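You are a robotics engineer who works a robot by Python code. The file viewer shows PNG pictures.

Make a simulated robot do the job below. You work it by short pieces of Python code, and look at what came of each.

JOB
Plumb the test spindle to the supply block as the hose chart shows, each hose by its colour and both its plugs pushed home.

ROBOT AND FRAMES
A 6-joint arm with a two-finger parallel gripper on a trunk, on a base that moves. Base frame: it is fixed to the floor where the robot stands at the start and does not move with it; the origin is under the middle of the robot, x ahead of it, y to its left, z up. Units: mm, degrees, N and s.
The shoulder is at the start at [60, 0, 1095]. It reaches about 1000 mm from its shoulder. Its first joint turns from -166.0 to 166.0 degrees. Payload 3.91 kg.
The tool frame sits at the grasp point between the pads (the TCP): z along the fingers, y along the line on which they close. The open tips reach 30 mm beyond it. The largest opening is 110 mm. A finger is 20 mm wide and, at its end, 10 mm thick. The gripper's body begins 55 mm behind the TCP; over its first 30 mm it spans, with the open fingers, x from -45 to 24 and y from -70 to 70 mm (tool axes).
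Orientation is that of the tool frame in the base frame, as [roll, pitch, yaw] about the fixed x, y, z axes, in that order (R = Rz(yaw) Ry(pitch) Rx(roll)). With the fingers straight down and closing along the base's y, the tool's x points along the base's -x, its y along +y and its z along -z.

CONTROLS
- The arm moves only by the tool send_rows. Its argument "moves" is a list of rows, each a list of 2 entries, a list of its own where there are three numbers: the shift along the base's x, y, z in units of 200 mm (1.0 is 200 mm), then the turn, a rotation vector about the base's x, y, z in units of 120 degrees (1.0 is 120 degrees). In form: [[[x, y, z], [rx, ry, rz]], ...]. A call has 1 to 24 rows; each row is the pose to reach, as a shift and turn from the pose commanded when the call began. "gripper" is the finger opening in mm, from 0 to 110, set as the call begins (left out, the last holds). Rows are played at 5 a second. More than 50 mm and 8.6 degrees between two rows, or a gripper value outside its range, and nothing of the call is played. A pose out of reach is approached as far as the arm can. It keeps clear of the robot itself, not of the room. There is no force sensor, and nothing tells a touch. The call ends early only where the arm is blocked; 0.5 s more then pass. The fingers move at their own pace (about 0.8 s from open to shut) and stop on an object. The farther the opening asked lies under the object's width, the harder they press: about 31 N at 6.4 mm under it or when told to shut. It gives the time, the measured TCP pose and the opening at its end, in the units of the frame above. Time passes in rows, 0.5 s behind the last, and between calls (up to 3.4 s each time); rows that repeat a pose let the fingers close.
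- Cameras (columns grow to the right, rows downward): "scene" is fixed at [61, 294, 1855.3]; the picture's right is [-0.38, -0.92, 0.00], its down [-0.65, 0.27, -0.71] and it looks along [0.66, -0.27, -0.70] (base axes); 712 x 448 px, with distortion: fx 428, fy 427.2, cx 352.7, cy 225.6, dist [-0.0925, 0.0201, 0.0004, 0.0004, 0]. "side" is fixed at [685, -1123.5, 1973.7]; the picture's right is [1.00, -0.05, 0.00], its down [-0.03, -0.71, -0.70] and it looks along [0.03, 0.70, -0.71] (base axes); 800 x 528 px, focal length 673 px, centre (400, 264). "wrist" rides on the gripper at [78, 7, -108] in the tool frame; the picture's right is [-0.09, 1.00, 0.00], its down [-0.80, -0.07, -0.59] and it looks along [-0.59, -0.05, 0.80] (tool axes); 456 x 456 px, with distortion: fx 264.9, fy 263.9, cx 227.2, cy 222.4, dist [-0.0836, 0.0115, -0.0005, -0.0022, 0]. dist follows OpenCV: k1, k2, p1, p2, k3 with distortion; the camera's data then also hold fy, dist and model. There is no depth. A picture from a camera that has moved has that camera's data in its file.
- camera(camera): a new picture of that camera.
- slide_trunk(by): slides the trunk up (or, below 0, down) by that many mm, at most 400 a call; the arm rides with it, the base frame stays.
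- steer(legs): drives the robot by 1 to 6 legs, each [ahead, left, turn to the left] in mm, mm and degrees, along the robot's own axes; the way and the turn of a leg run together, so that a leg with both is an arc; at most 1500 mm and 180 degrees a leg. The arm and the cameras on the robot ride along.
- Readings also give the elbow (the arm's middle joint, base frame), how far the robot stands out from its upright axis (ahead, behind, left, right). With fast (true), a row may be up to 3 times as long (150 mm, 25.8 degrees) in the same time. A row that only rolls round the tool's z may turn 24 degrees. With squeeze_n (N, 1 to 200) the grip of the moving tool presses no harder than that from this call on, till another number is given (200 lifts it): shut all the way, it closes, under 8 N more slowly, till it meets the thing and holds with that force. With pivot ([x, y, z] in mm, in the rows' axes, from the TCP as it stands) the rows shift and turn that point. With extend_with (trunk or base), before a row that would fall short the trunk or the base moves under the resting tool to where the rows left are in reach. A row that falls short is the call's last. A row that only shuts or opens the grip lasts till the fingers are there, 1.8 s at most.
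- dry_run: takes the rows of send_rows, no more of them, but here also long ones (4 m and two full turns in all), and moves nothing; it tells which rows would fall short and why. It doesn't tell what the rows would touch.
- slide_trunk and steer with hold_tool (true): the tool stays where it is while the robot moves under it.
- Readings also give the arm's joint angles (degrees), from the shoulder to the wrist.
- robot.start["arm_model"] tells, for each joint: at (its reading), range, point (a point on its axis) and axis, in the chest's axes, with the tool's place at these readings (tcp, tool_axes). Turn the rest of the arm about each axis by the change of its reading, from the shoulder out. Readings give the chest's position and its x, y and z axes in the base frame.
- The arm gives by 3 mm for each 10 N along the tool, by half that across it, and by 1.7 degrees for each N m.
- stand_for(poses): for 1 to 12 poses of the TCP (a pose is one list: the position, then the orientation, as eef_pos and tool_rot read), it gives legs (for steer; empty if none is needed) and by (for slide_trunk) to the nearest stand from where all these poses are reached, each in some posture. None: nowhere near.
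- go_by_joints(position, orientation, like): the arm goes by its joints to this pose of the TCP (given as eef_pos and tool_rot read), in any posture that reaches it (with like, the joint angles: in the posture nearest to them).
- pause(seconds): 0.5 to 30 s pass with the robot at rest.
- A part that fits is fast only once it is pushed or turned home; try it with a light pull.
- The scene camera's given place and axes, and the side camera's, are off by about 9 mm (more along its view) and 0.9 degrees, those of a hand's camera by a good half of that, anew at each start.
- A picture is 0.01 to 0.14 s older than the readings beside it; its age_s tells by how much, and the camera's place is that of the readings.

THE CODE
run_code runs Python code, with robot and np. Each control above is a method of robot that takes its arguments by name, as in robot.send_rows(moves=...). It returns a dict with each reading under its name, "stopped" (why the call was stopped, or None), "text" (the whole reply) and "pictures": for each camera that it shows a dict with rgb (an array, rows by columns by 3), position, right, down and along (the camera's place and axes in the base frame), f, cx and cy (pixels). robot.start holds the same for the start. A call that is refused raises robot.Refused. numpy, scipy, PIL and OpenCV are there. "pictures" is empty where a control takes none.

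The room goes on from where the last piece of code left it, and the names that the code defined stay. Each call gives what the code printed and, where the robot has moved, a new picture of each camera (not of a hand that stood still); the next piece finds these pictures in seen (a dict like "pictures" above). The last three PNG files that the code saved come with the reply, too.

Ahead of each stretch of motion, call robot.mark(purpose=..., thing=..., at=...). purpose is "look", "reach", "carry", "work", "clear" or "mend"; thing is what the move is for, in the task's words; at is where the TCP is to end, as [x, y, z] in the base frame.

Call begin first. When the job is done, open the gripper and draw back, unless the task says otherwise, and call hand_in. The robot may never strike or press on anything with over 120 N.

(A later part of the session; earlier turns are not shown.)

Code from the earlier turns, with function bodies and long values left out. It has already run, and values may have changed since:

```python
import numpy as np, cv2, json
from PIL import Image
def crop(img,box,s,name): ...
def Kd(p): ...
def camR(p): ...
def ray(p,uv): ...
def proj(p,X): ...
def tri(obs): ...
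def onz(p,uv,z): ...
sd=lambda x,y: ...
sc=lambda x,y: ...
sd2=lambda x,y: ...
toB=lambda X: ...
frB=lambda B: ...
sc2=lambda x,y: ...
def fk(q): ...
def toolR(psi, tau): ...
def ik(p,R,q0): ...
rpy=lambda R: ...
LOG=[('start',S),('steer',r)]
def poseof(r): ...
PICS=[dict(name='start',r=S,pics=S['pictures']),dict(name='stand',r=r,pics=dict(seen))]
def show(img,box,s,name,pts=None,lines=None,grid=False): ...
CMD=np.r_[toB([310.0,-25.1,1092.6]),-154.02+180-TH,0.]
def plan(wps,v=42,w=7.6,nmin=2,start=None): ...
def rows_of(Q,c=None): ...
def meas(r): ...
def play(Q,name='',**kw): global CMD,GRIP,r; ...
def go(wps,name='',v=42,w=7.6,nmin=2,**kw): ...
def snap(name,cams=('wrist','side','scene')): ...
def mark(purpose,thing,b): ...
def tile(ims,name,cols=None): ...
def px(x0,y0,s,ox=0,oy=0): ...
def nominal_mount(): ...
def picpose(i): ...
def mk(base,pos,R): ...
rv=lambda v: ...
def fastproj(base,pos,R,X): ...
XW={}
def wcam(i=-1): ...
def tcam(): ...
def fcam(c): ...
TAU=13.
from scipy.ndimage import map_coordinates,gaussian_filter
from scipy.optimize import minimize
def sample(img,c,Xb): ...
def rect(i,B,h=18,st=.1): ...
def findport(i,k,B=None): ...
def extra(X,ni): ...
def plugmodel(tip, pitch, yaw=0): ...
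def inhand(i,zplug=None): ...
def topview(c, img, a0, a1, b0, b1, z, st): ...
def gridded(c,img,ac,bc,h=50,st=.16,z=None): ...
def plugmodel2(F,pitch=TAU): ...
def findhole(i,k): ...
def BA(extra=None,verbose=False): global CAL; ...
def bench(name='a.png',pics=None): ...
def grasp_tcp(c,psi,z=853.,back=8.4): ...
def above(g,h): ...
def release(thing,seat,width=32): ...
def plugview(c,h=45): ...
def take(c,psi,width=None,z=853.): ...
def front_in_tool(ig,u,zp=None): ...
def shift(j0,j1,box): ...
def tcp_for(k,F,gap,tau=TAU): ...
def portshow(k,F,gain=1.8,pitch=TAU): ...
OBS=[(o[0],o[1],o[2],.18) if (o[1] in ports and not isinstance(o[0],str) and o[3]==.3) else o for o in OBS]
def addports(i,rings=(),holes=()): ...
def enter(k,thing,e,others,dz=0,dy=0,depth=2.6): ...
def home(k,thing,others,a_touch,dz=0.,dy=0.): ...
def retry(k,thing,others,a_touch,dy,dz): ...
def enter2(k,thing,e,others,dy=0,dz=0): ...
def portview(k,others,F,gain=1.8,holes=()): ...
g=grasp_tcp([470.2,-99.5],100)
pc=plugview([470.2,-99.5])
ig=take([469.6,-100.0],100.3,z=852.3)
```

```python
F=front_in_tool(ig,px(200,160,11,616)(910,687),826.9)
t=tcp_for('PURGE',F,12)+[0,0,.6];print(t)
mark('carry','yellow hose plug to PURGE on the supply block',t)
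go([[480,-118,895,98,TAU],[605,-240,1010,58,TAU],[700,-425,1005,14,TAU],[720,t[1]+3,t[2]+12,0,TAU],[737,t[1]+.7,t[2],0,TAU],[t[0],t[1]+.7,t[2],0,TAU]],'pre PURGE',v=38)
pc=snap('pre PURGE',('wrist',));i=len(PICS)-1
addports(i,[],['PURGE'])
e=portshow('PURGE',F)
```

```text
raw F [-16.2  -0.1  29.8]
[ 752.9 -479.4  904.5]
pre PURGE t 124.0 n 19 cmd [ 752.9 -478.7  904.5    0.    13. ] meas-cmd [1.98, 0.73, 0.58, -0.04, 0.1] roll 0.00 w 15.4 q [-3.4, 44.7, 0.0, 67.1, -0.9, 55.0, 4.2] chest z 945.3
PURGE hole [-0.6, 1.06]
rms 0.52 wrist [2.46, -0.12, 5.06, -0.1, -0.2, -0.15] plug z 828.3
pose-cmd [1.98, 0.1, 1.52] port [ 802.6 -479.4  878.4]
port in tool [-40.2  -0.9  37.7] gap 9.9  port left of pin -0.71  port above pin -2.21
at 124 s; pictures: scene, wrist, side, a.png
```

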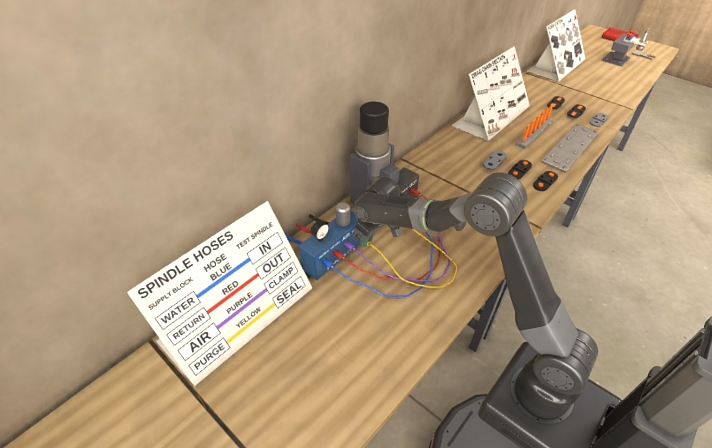

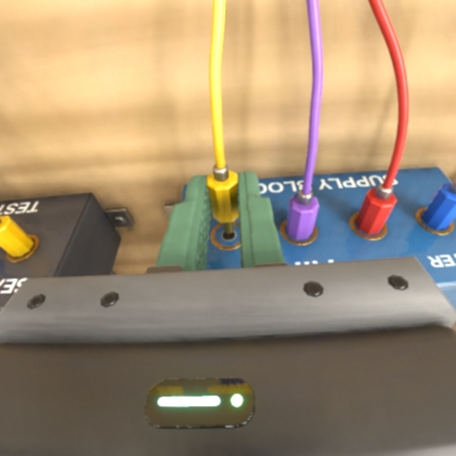

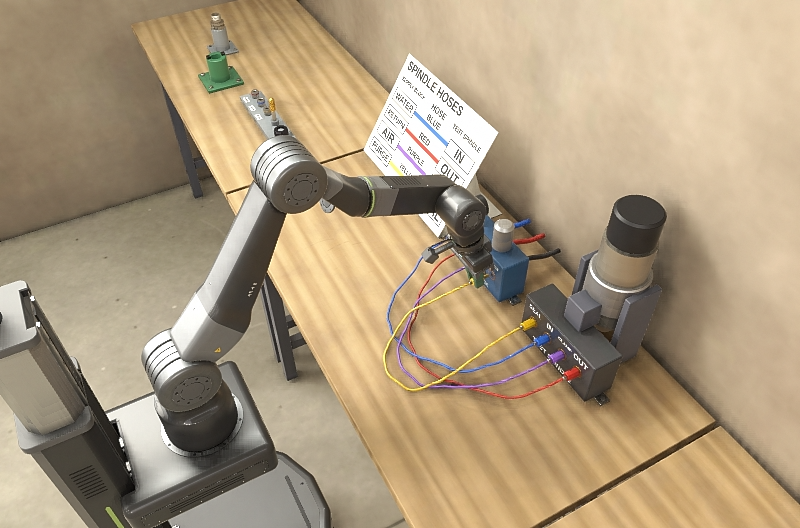

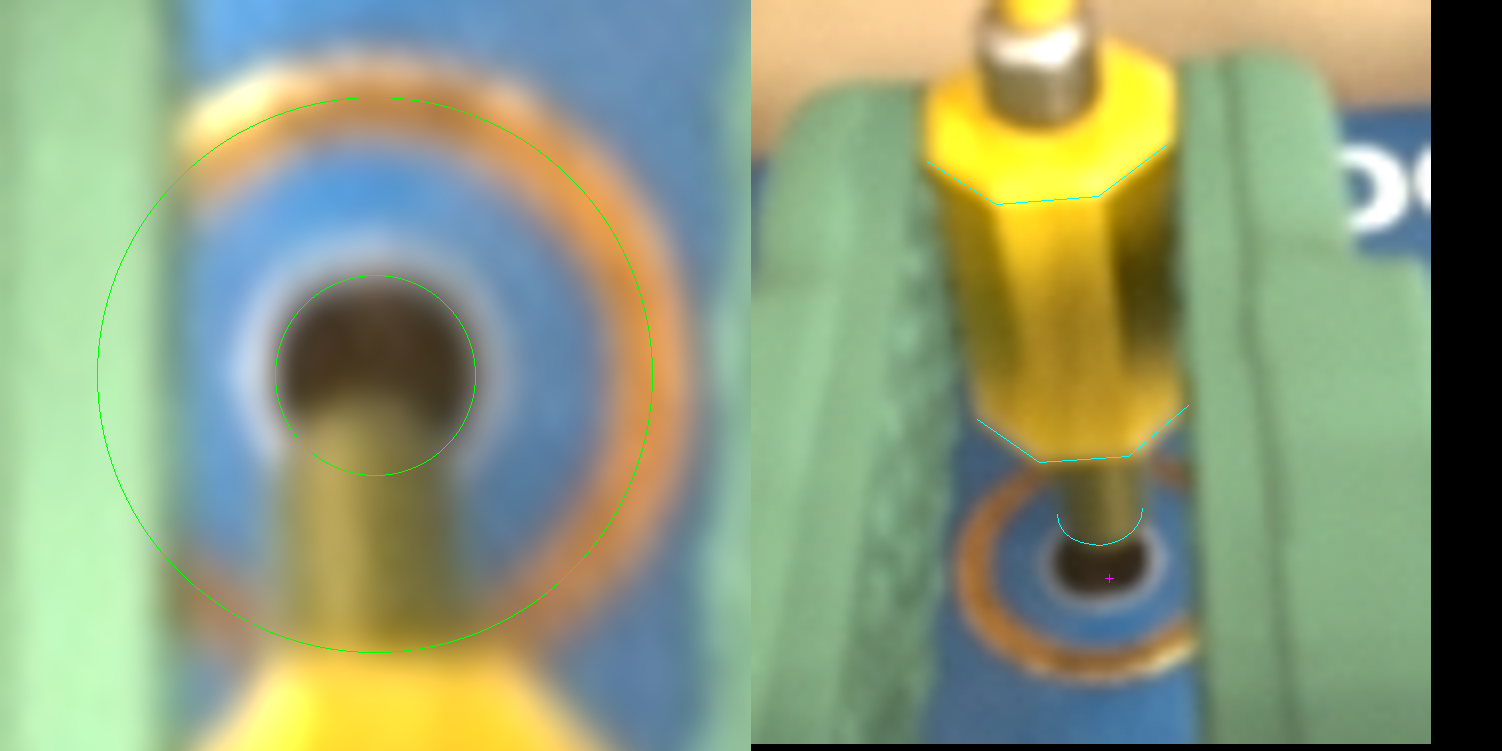

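```python
rr=robot.camera(camera='wrist');print(rr['text'][:420])
i0=len(PICS)-1
pc=snap('pre PURGE 2',('wrist',));i=len(PICS)-1
print('shift',shift(i0,i,(280,170,440,250)),PICS[i0]['pics']['wrist']['position'],pc['wrist']['position'])
for nm,r_,c_ in [l for l in LOG if len(l)==3 and l[0].startswith(('pre ','enter','again'))]: print(nm,np.round(meas(r_)[:3]-c_[:3],1),r_['chest position'],r_['robot x, y, heading'])
```

```text
taken
shift [-0.0, 0.0] [ 793.4 -141.8  993.2] [ 793.4 -141.8  993.2]
pre redL [-1.  -0.2  0.4] [251.3, -378.2, 944.0] [249.5, -379.0, 25.6]
pre RETURN [ 1.  -1.1 -0.3] [251.5, -378.7, 944.0] [249.5, -379.0, 25.6]
enter RETURN [-4.8 -1.1  0.2] [250.3, -380.5, 946.3] [249.3, -379.1, 25.6]
enter [-3.  -0.8  0.2] [251.5, -380.2, 945.5] [249.5, -379.0, 25.6]
pre redR [ 0.5 -0.1  1.2] [252.5, -380.2, 945.4] [249.5, -379.0, 25.6]
pre OUT [-1.4 -0.9  0.1] [252.6, -380.3, 945.4] [249.5, -379.0, 25.6]
enter OUT [-3.2 -0.7  0.4] [251.9, -381.1, 945.3] [249.4, -379.0, 25.6]
again [-0.8 -1.2  0.1] [252.1, -380.1, 945.6] [249.7, -378.9, 25.6]
pre blueR [-1.1 -1.2  0.5] [251.5, -379.7, 945.2] [249.6, -379.0, 25.6]
pre IN [-1.2 -0.3  1.7] [250.7, -379.2, 945.0] [249.5, -379.0, 25.6]
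enter IN [-0.7 -1.4  0.1] [250.8, -379.2, 945.0] [249.5, -379.0, 25.6]
pre blueL [ 0.2 -1.8 -0.1] [251.0, -377.7, 945.0] [249.5, -379.0, 25.6]
pre WATER [ 0.1 -2.2  0.3] [252.6, -378.6, 945.6] [249.5, -379.0, 25.6]
enter WATER [-5.1 -1.3 -0. ] [249.5, -380.2, 945.3] [249.4, -379.1, 25.6]
again [-0.6 -2.4 -0.2] [250.5, -379.3, 944.6] [249.7, -378.9, 25.6]
pre purL [ 0.4 -1.7  0.5] [250.7, -379.2, 944.9] [249.5, -379.0, 25.6]
pre AIR [-0.2  0.2  0. ] [250.5, -379.3, 944.7] [249.5, -379.0, 25.6]
enter AIR [ 0.4 -0.5  1.3] [250.3, -379.3, 944.7] [249.5, -379.0, 25.6]
pre purR [ 2.2  0.4 -0.3] [250.8, -381.5, 945.5] [249.5, -379.0, 25.6]
pre CLAMP [ 0.2 -0.5 -1.2] [250.9, -380.0, 945.9] [249.5, -379.0, 25.6]
enter CLAMP [0.3 0.4 2.5] [250.5, -380.0, 946.0] [249.5, -379.0, 25.6]
pre yelR [-0.6 -1.   0.2] [250.4, -380.0, 944.7] [252.0, -378.6, 25.7]
pre SEAL [-1.7 -0.8 -0.5] [251.5, -379.6, 946.5] [252.0, -378.6, 25.7]
enter SEAL [-0.3  0.8  1.5] [251.0, -379.7, 946.6] [252.0, -378.6, 25.7]
pre yelL [ 1.4 -2.   1.2] [249.5, -379.5, 945.3] [247.0, -376.8, 26.1]
pre PURGE [2.  0.7 0.6] [250.1, -380.0, 945.3] [247.0, -376.8, 26.1]
at 124 s; pictures: none, as the robot has not moved
```

```python
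mark('work','push the yellow plug home in PURGE',[780,-479,903.5])
play([[756.3,-478.9,906.6,0,TAU],[759.4,-479.0,907.4,0,TAU]],'near PURGE')
pc=snap('near PURGE',('wrist',));i=len(PICS)-1
def findarc(i,k):
    B=toB(XW[k]);im,g=rect(i,B);o=gaussian_filter(im[...,0]-im[...,2],2);an=np.radians(np.arange(-112,48,2.))
    def at(cx,cy,rr): return map_coordinates(o,[(cy+rr*np.sin(an)-g[0])/.1,(cx+rr*np.cos(an)-g[0])/.1],order=1).mean()
    c=lambda v:-(at(*v,11.05)-.5*at(*v,8.6)-.5*at(*v,13.5))
    b=min((c((x,y)),x,y) for x in np.arange(-3,3.1,.5) for y in np.arange(-3,3.1,.5))[1:]
    s2=minimize(c,b,method='Nelder-Mead',options=dict(initial_simplex=np.array(b)+np.vstack([np.zeros(2),.4*np.eye(2)]))).x
    print(i,k,'arc',np.round(s2,2).tolist());return s2
ref=np.mean([findarc(j,k) for j,k in [(j,p['name'].split()[1]) for j,p in enumerate(PICS) if p['name'] in('pre AIR','pre WATER','pre PURGE')]],0)
s2=findarc(i,'PURGE')-ref;B=toB(XW['PURGE'])
OBS.append((i,'PURGE',tuple(proj(wcam(i),frB(B+[0,-s2[0],-s2[1]]))[0]),.18))
e=portshow('PURGE',F)
```

```text
near PURGE t 124.7 n 2 cmd [ 759.4 -479.   907.4    0.    13. ] meas-cmd [0.02, -0.89, -0.4, -0.12, -0.1] roll 0.10 w 15.4 q [-3.2, 45.1, 0.0, 65.9, -0.9, 55.9, 4.0] chest z 945.3
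37 WATER arc [-0.07, -0.13]
46 AIR arc [-0.04, -0.11]
69 PURGE arc [-0.04, -0.01]
71 PURGE arc [0.41, 1.0]
rms 0.52 wrist [2.47, -0.14, 5.08, -0.1, -0.2, -0.13] plug z 828.3
pose-cmd [0.42, -0.59, 0.82] port [ 802.6 -479.5  878.3]
port in tool [-35.    0.1  38.7] gap 5.0  port left of pin 0.21  port above pin -4.43
at 125 s; pictures: scene, wrist, side, a.png
```

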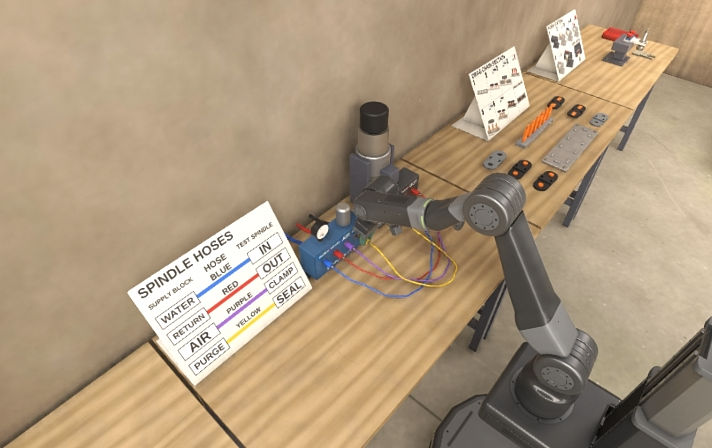

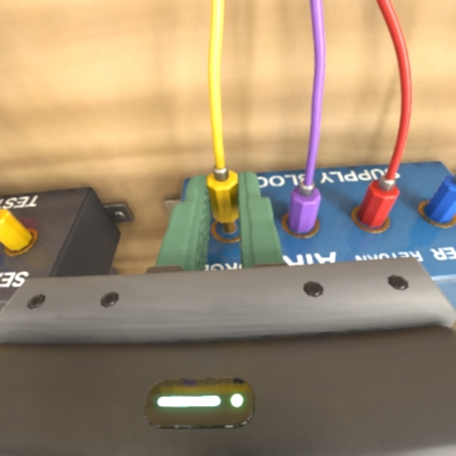

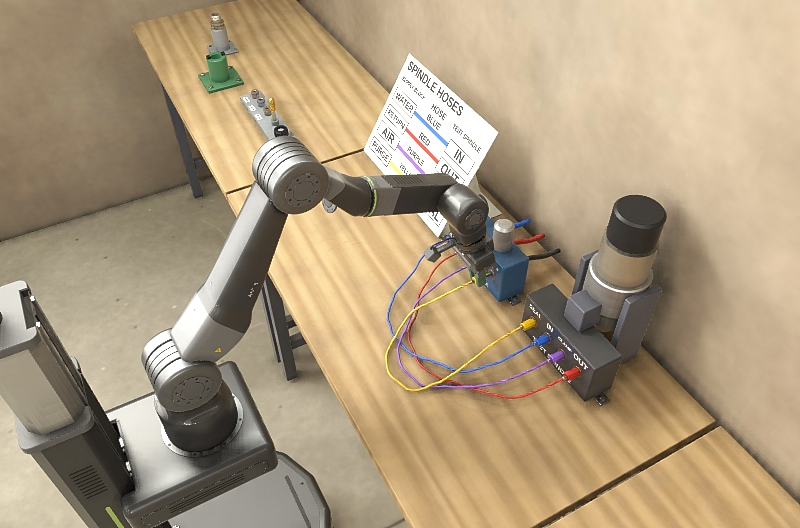

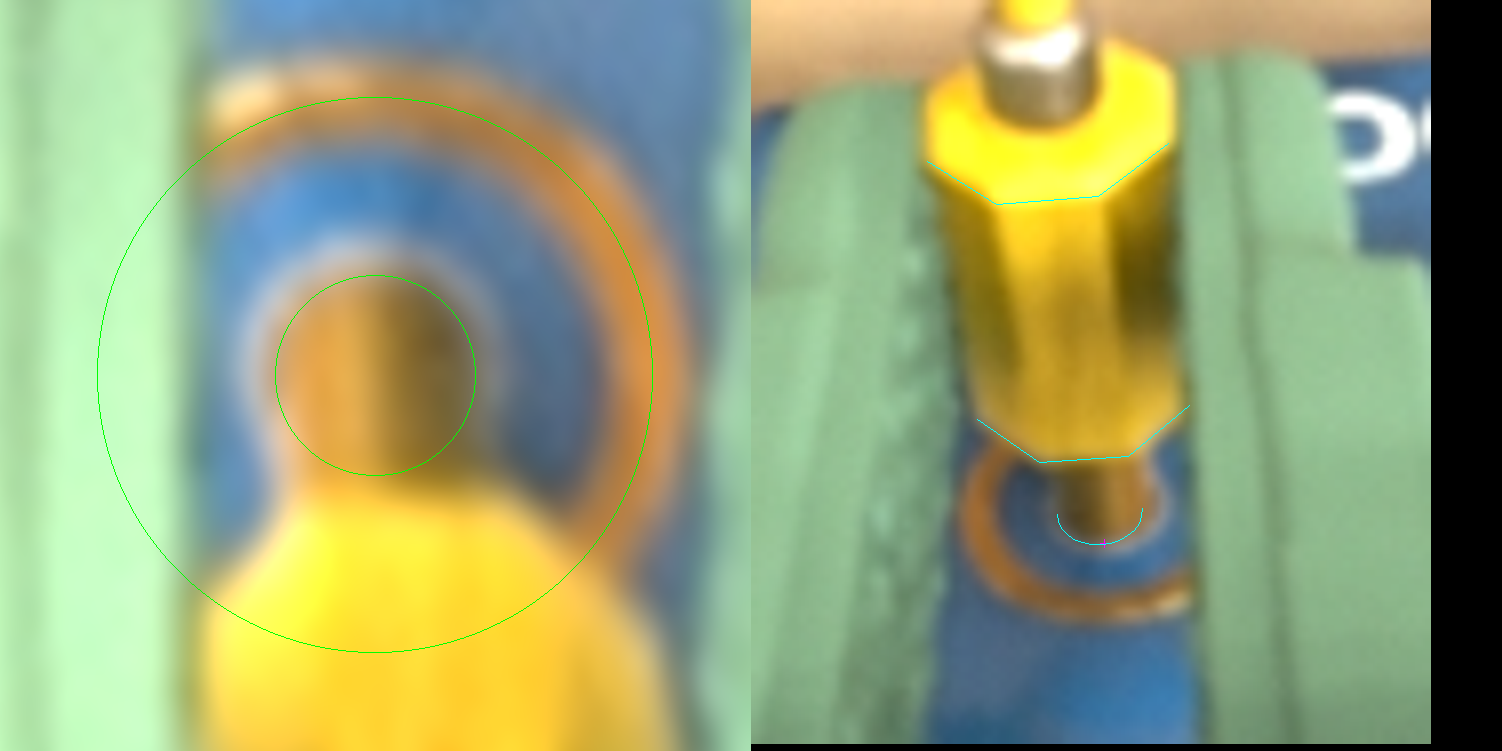

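```python
a0=CMD[0]+e[0];bb,zz=CMD[1]+.05,CMD[2]+e[2]+.3
play([[a0-g_,bb,zz+h,0,TAU] for g_,h in((2.6,1.8),(.7,.2),(-1.2,-1.3),(-3.5,-.6))],'enter PURGE')
e=portview('PURGE',[],F);Image.open('a.png').save('c.png')
lag=CMD[0]-toB(picpose(len(PICS)-1)[0])[0];print('lag',lag)
if e[0]<-1.5 and lag<2.0:
    seat=home('PURGE','yellow plug',[],a0,dz=.6);print(seat)
```

```text
enter PURGE t 125.7 n 4 cmd [ 767.9 -478.9  902.7    0.    13. ] meas-cmd [-0.11, -0.85, 1.43, -0.02, 0.1] roll 0.10 w 15.4 q [-3.2, 46.4, 0.0, 64.4, -0.9, 56.0, 3.9] chest z 945.4
rms 0.52 wrist [2.46, -0.13, 5.07, -0.1, -0.2, -0.13] plug z 828.3
pose-cmd [-0.2, -0.57, 1.05] port [ 802.6 -479.5  878.3]
port in tool [-28.2   0.   32.6] gap -2.9  port left of pin 0.16  port above pin -0.02
lag 0.2047456399601515
home t 126.9 n 5 cmd [ 785.9 -478.9  903.3    0.    13.2] meas-cmd [-6.68, -0.13, 1.13, -0.12, -1.0] roll 0.10 w 15.4 q [-3.1, 48.4, 0.0, 60.5, -0.8, 58.9, 3.9] chest z 944.9
rms 0.51 wrist [2.46, -0.12, 5.07, -0.1, -0.2, -0.13] plug z 828.3
pose-cmd [-6.78, -0.12, 0.88] port [ 802.6 -479.5  878.3]
port in tool [-17.5  -0.4  30.2] gap -14.0  port left of pin -0.26  port above pin 0.14
pull t 127.6 n 2 cmd [ 776.1 -478.9  903.3    0.    13. ] meas-cmd [2.72, -0.94, 0.53, -0.16, 0.4] roll -0.10 w 15.4 q [-3.2, 47.5, 0.0, 62.3, -1.0, 56.7, 4.0] chest z 945.6
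rms 0.51 wrist [2.46, -0.12, 5.07, -0.1, -0.2, -0.13] plug z 828.3
pose-cmd [2.53, -0.59, 0.4] port [ 802.6 -479.5  878.4]
port in tool [-17.4   0.1  30.2] gap -14.0  port left of pin 0.33  port above pin -0.13
779.1194676682063
at 128 s; pictures: scene, wrist, side, c.png, b.png, a.png
```

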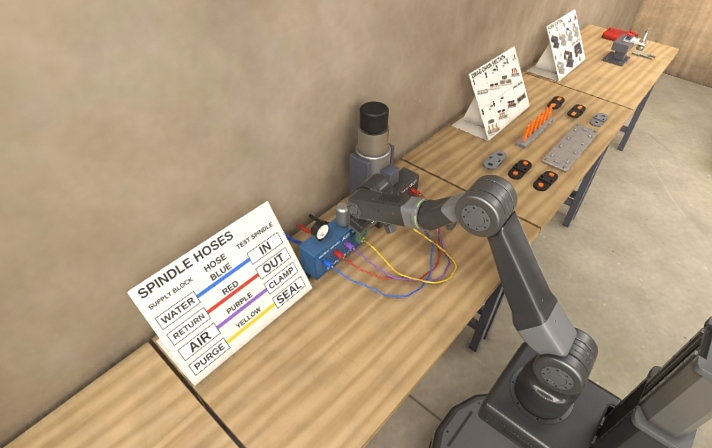

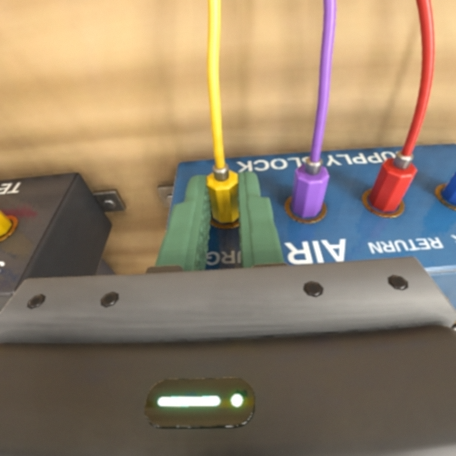

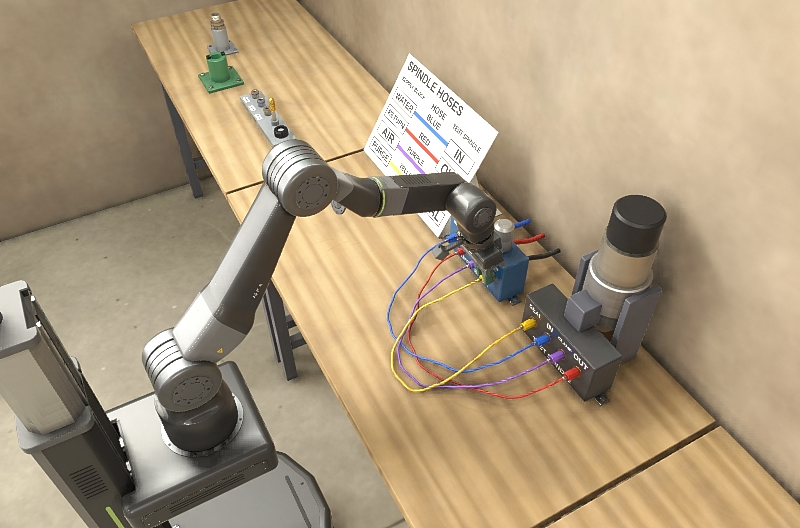

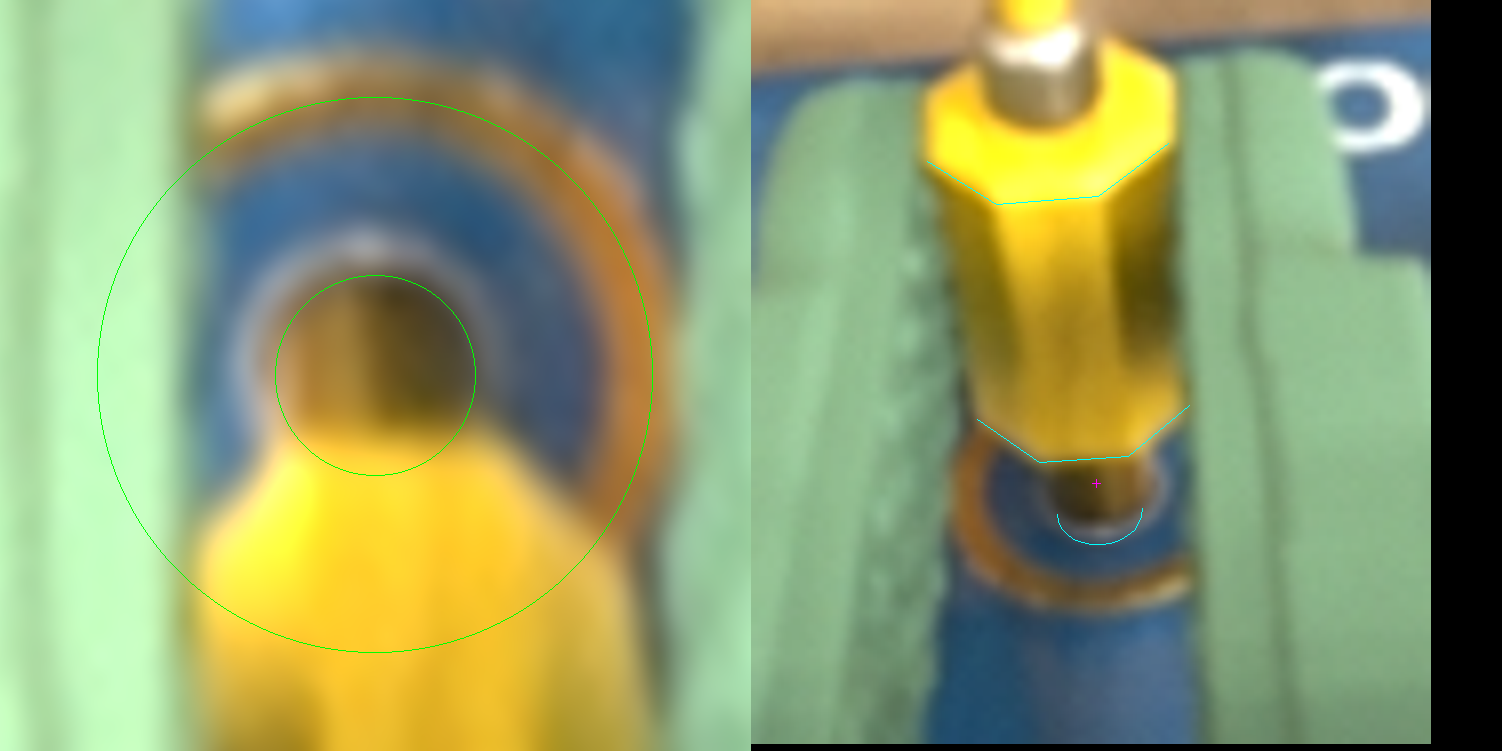

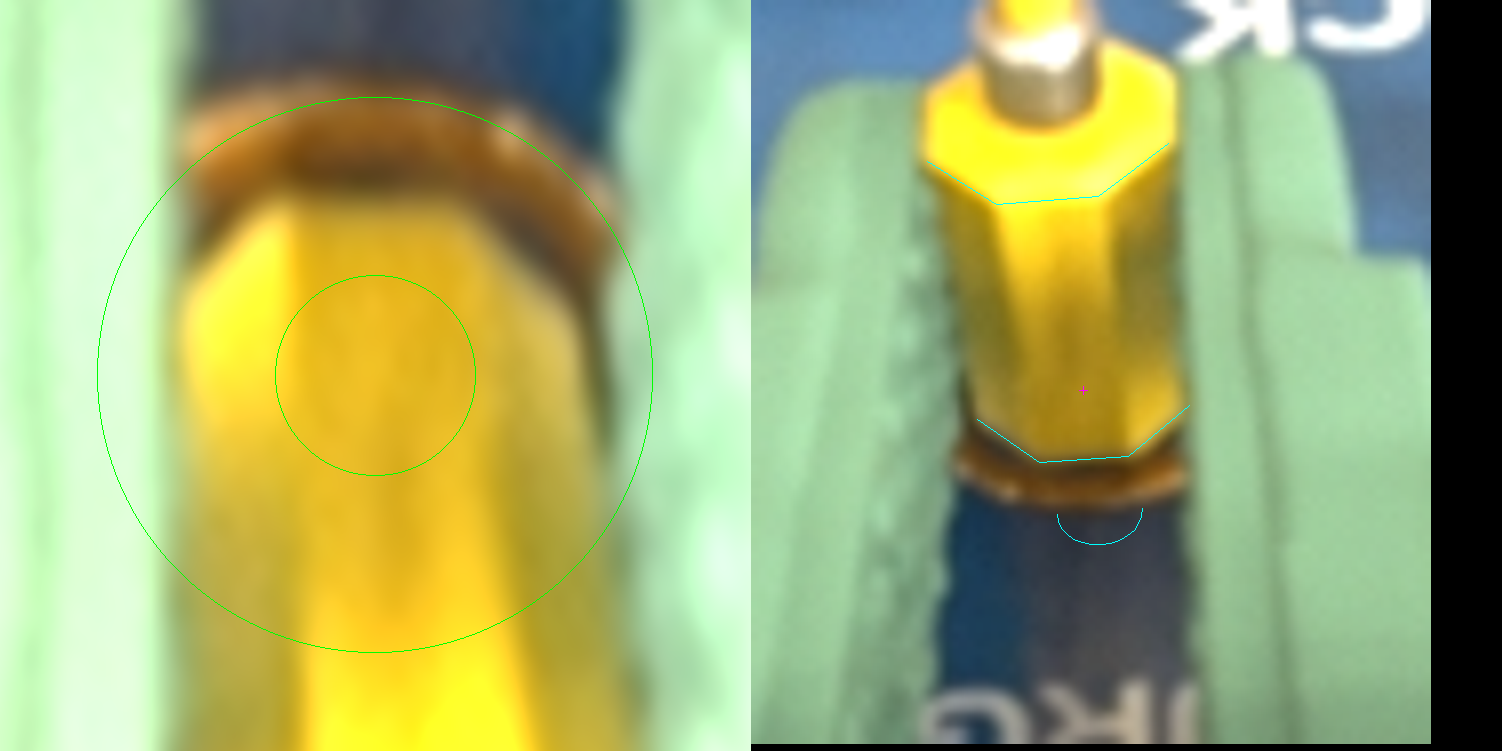

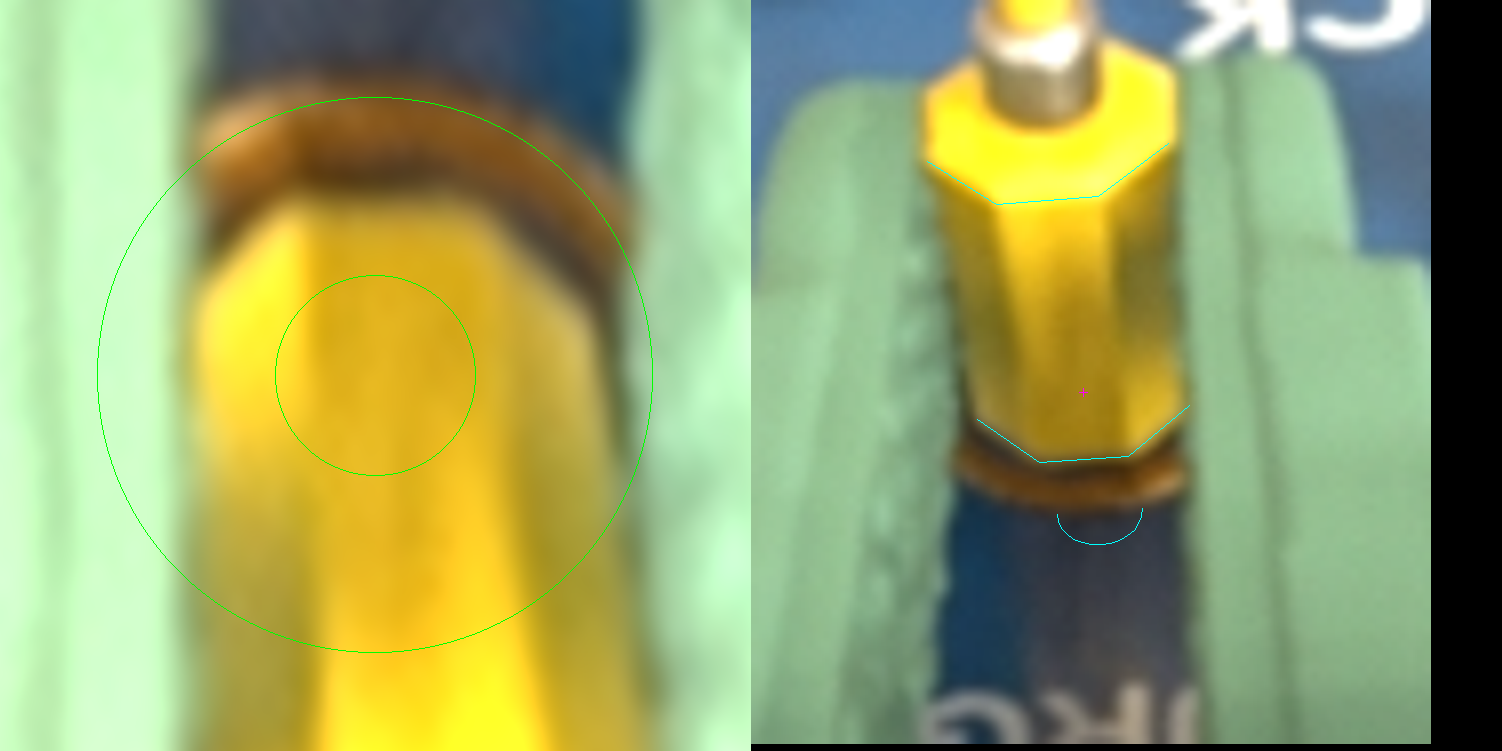

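```python
mark('clear','yellow plug in PURGE',[630,-550,1120])
play([[778.3,CMD[1],CMD[2]+.3,0,TAU],[777.5,CMD[1],CMD[2]+6,0,TAU],[772,CMD[1],CMD[2]+32,0,TAU],[761,CMD[1]-3,CMD[2]+64,0,TAU]][:1],'release',gripper=32)
Q=plan([[770,-480,945,0,TAU],[700,-515,1050,0,TAU],[630,-550,1120,0,TAU]])
play(Q[:3],'rise');play(Q[3:],'back',gripper=110)
pc=snap('end')
show(pc['side']['rgb'],(420,190,640,420),5,'a.png');show(pc['wrist']['rgb'],(40,60,430,240),4,'b.png')
tile([show(PICS[0]['pics']['scene']['rgb'],(110,90,510,400),2,None),show(pc['scene']['rgb'],(110,90,510,400),2,None)],'c.png')
```

```text
release t 128.3 n 1 cmd [ 778.3 -478.9  903.6    0.    13. ] meas-cmd [-0.95, -0.56, 0.73, -0.26, 0.0] roll -0.10 w 32.4 q [-3.2, 47.6, 0.0, 62.0, -1.0, 57.4, 4.1] chest z 945.0
rise t 129.4 n 3 cmd [ 749.6 -488.4  987.1    0.    13. ] meas-cmd [2.61, 0.15, 1.56, -0.04, -0.2] roll 0.00 w 32.4 q [-2.5, 39.9, 0.0, 61.4, -0.7, 65.7, 3.1] chest z 945.0
back t 131.0 n 6 cmd [ 630. -550. 1120.    0.   13.] meas-cmd [1.89, -1.23, 1.8, -0.04, -0.1] roll 0.00 w 110.0 q [4.6, 21.0, 0.0, 67.7, 1.0, 78.3, -4.3] chest z 945.0
at 131 s; pictures: scene, wrist, side, a.png, b.png, c.png
```

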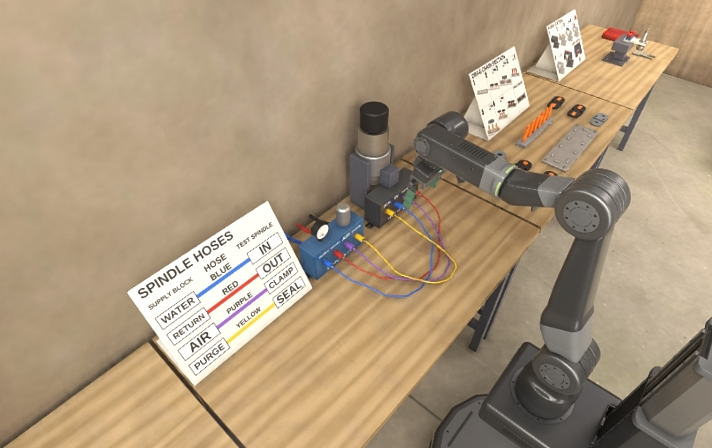

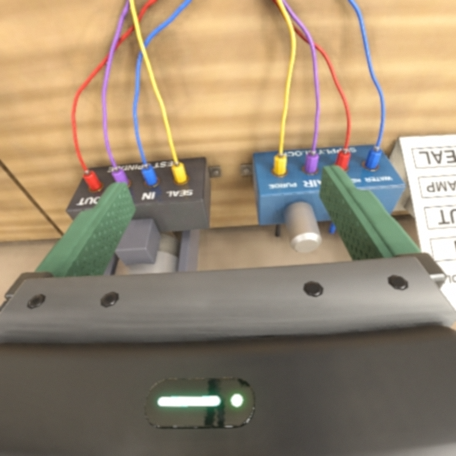

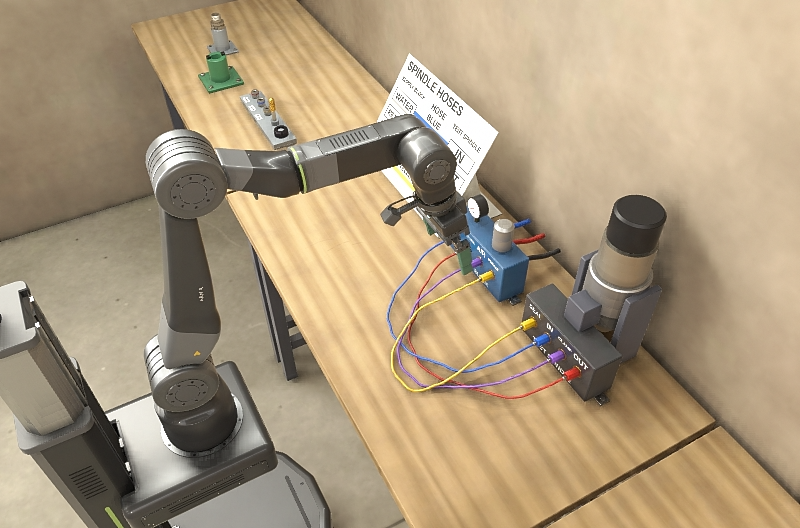

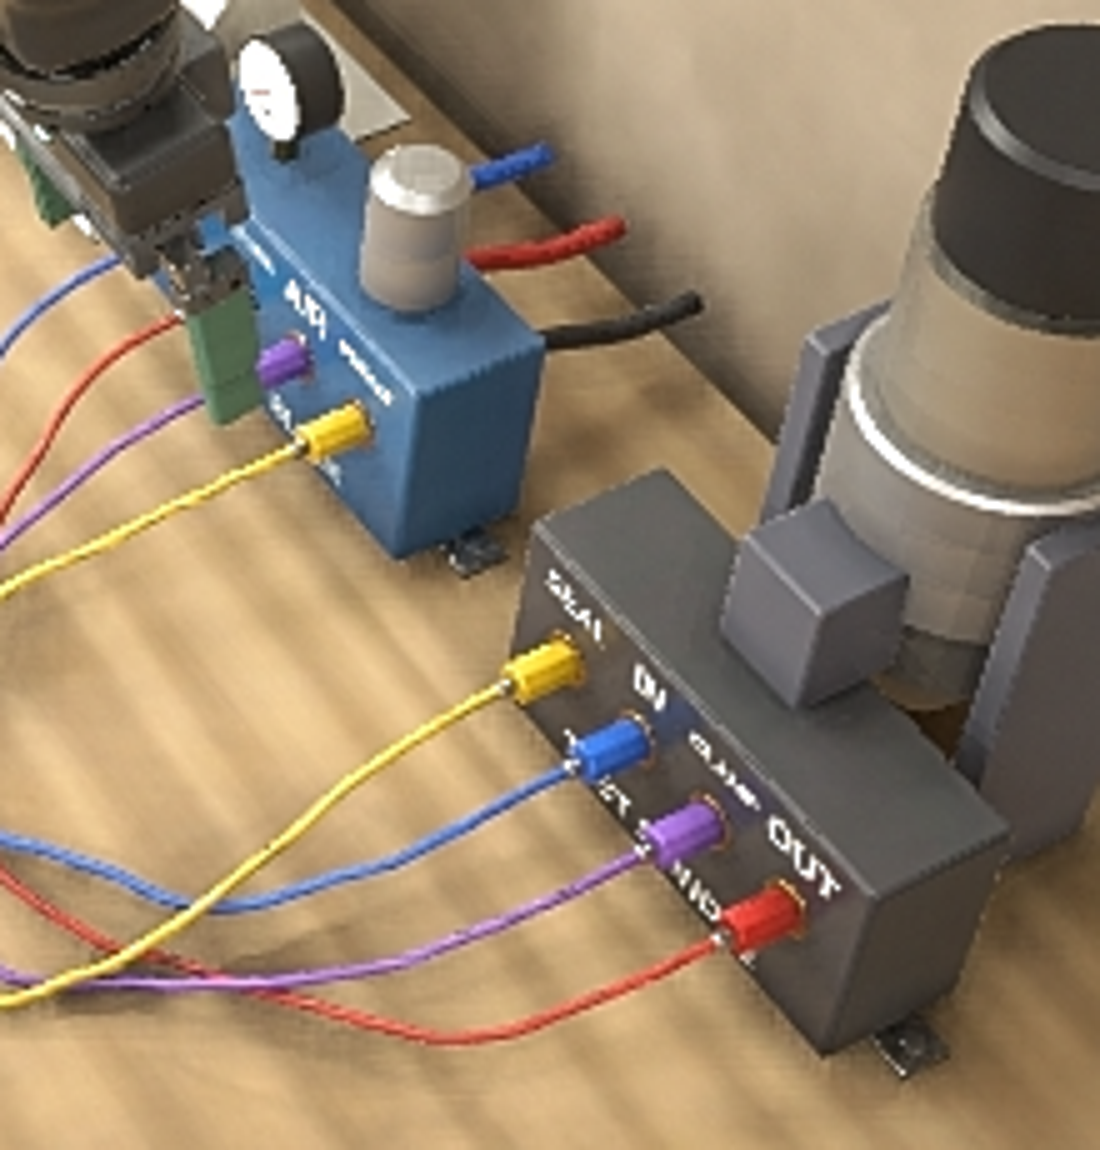

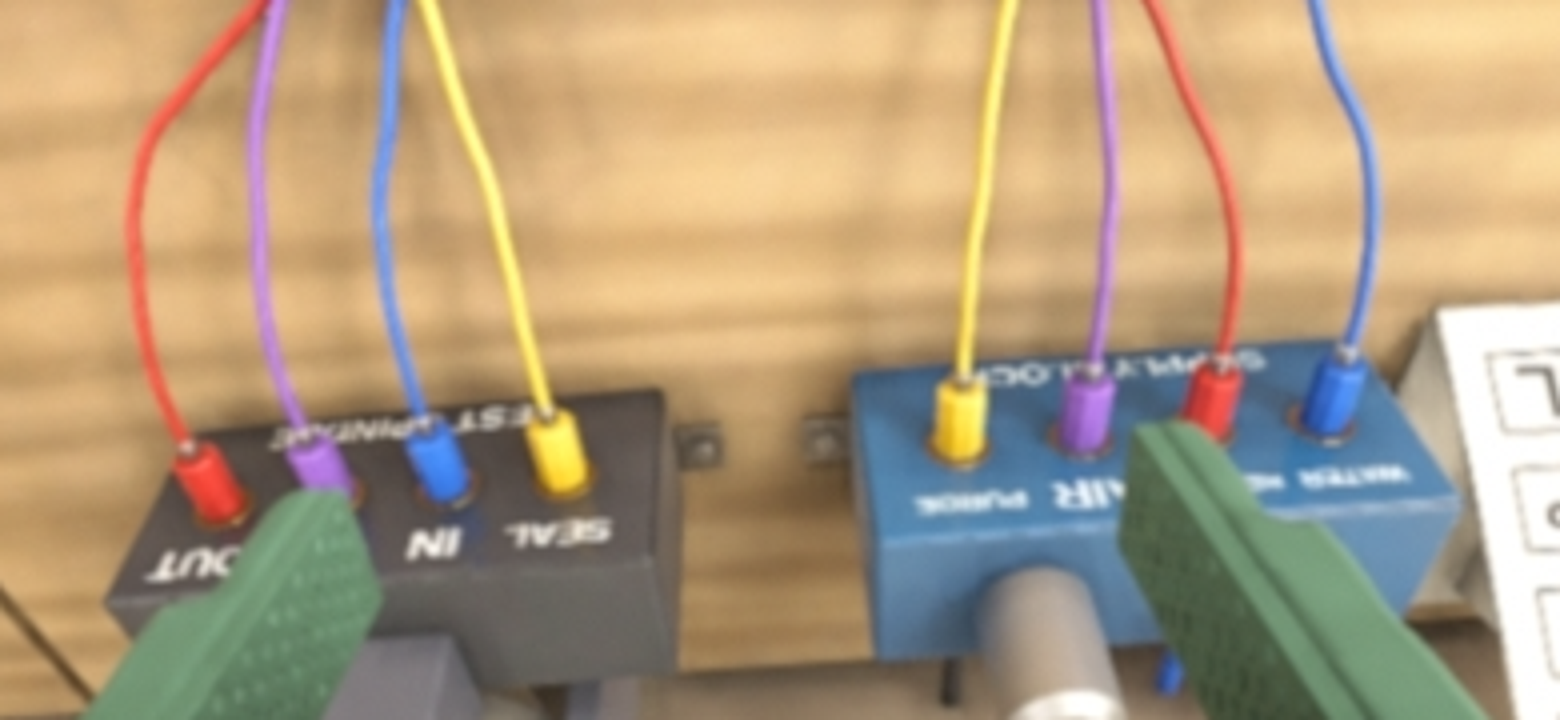

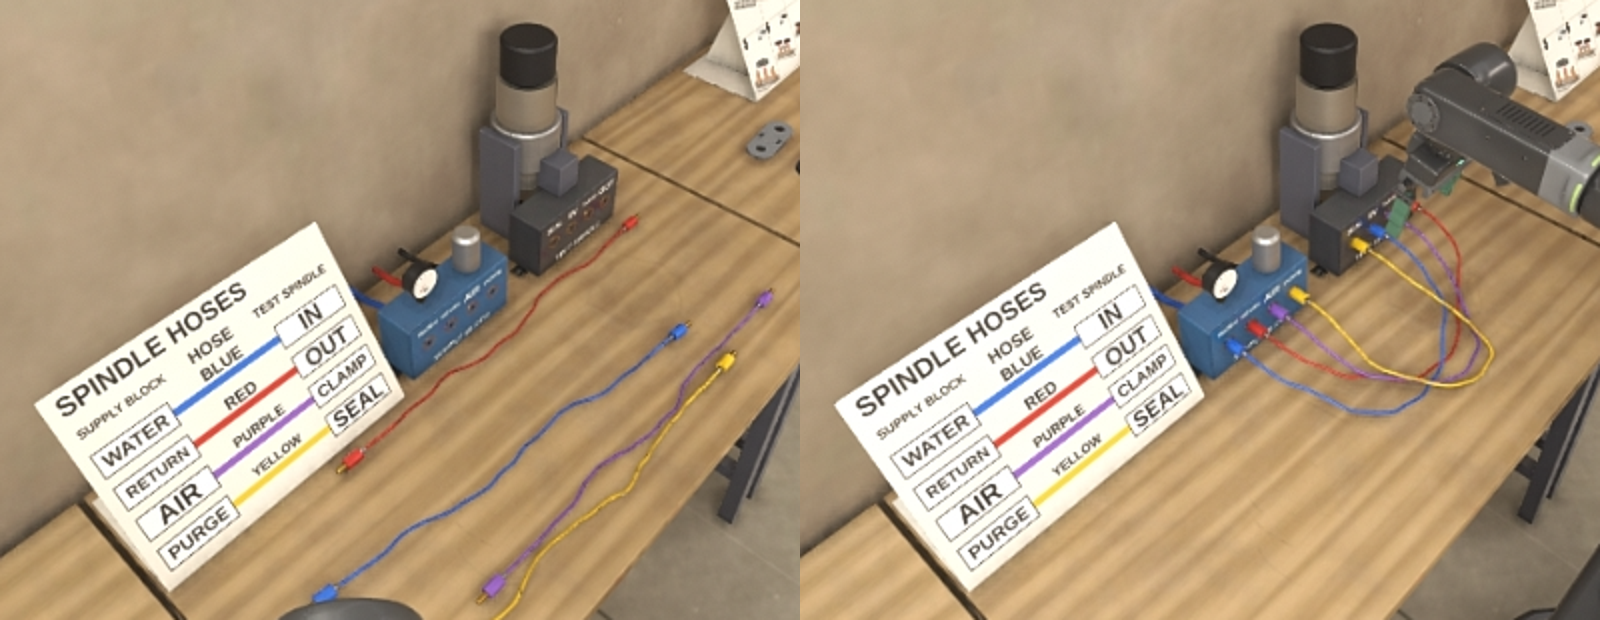

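Request:
hand_in()

```text
Handed in.
```

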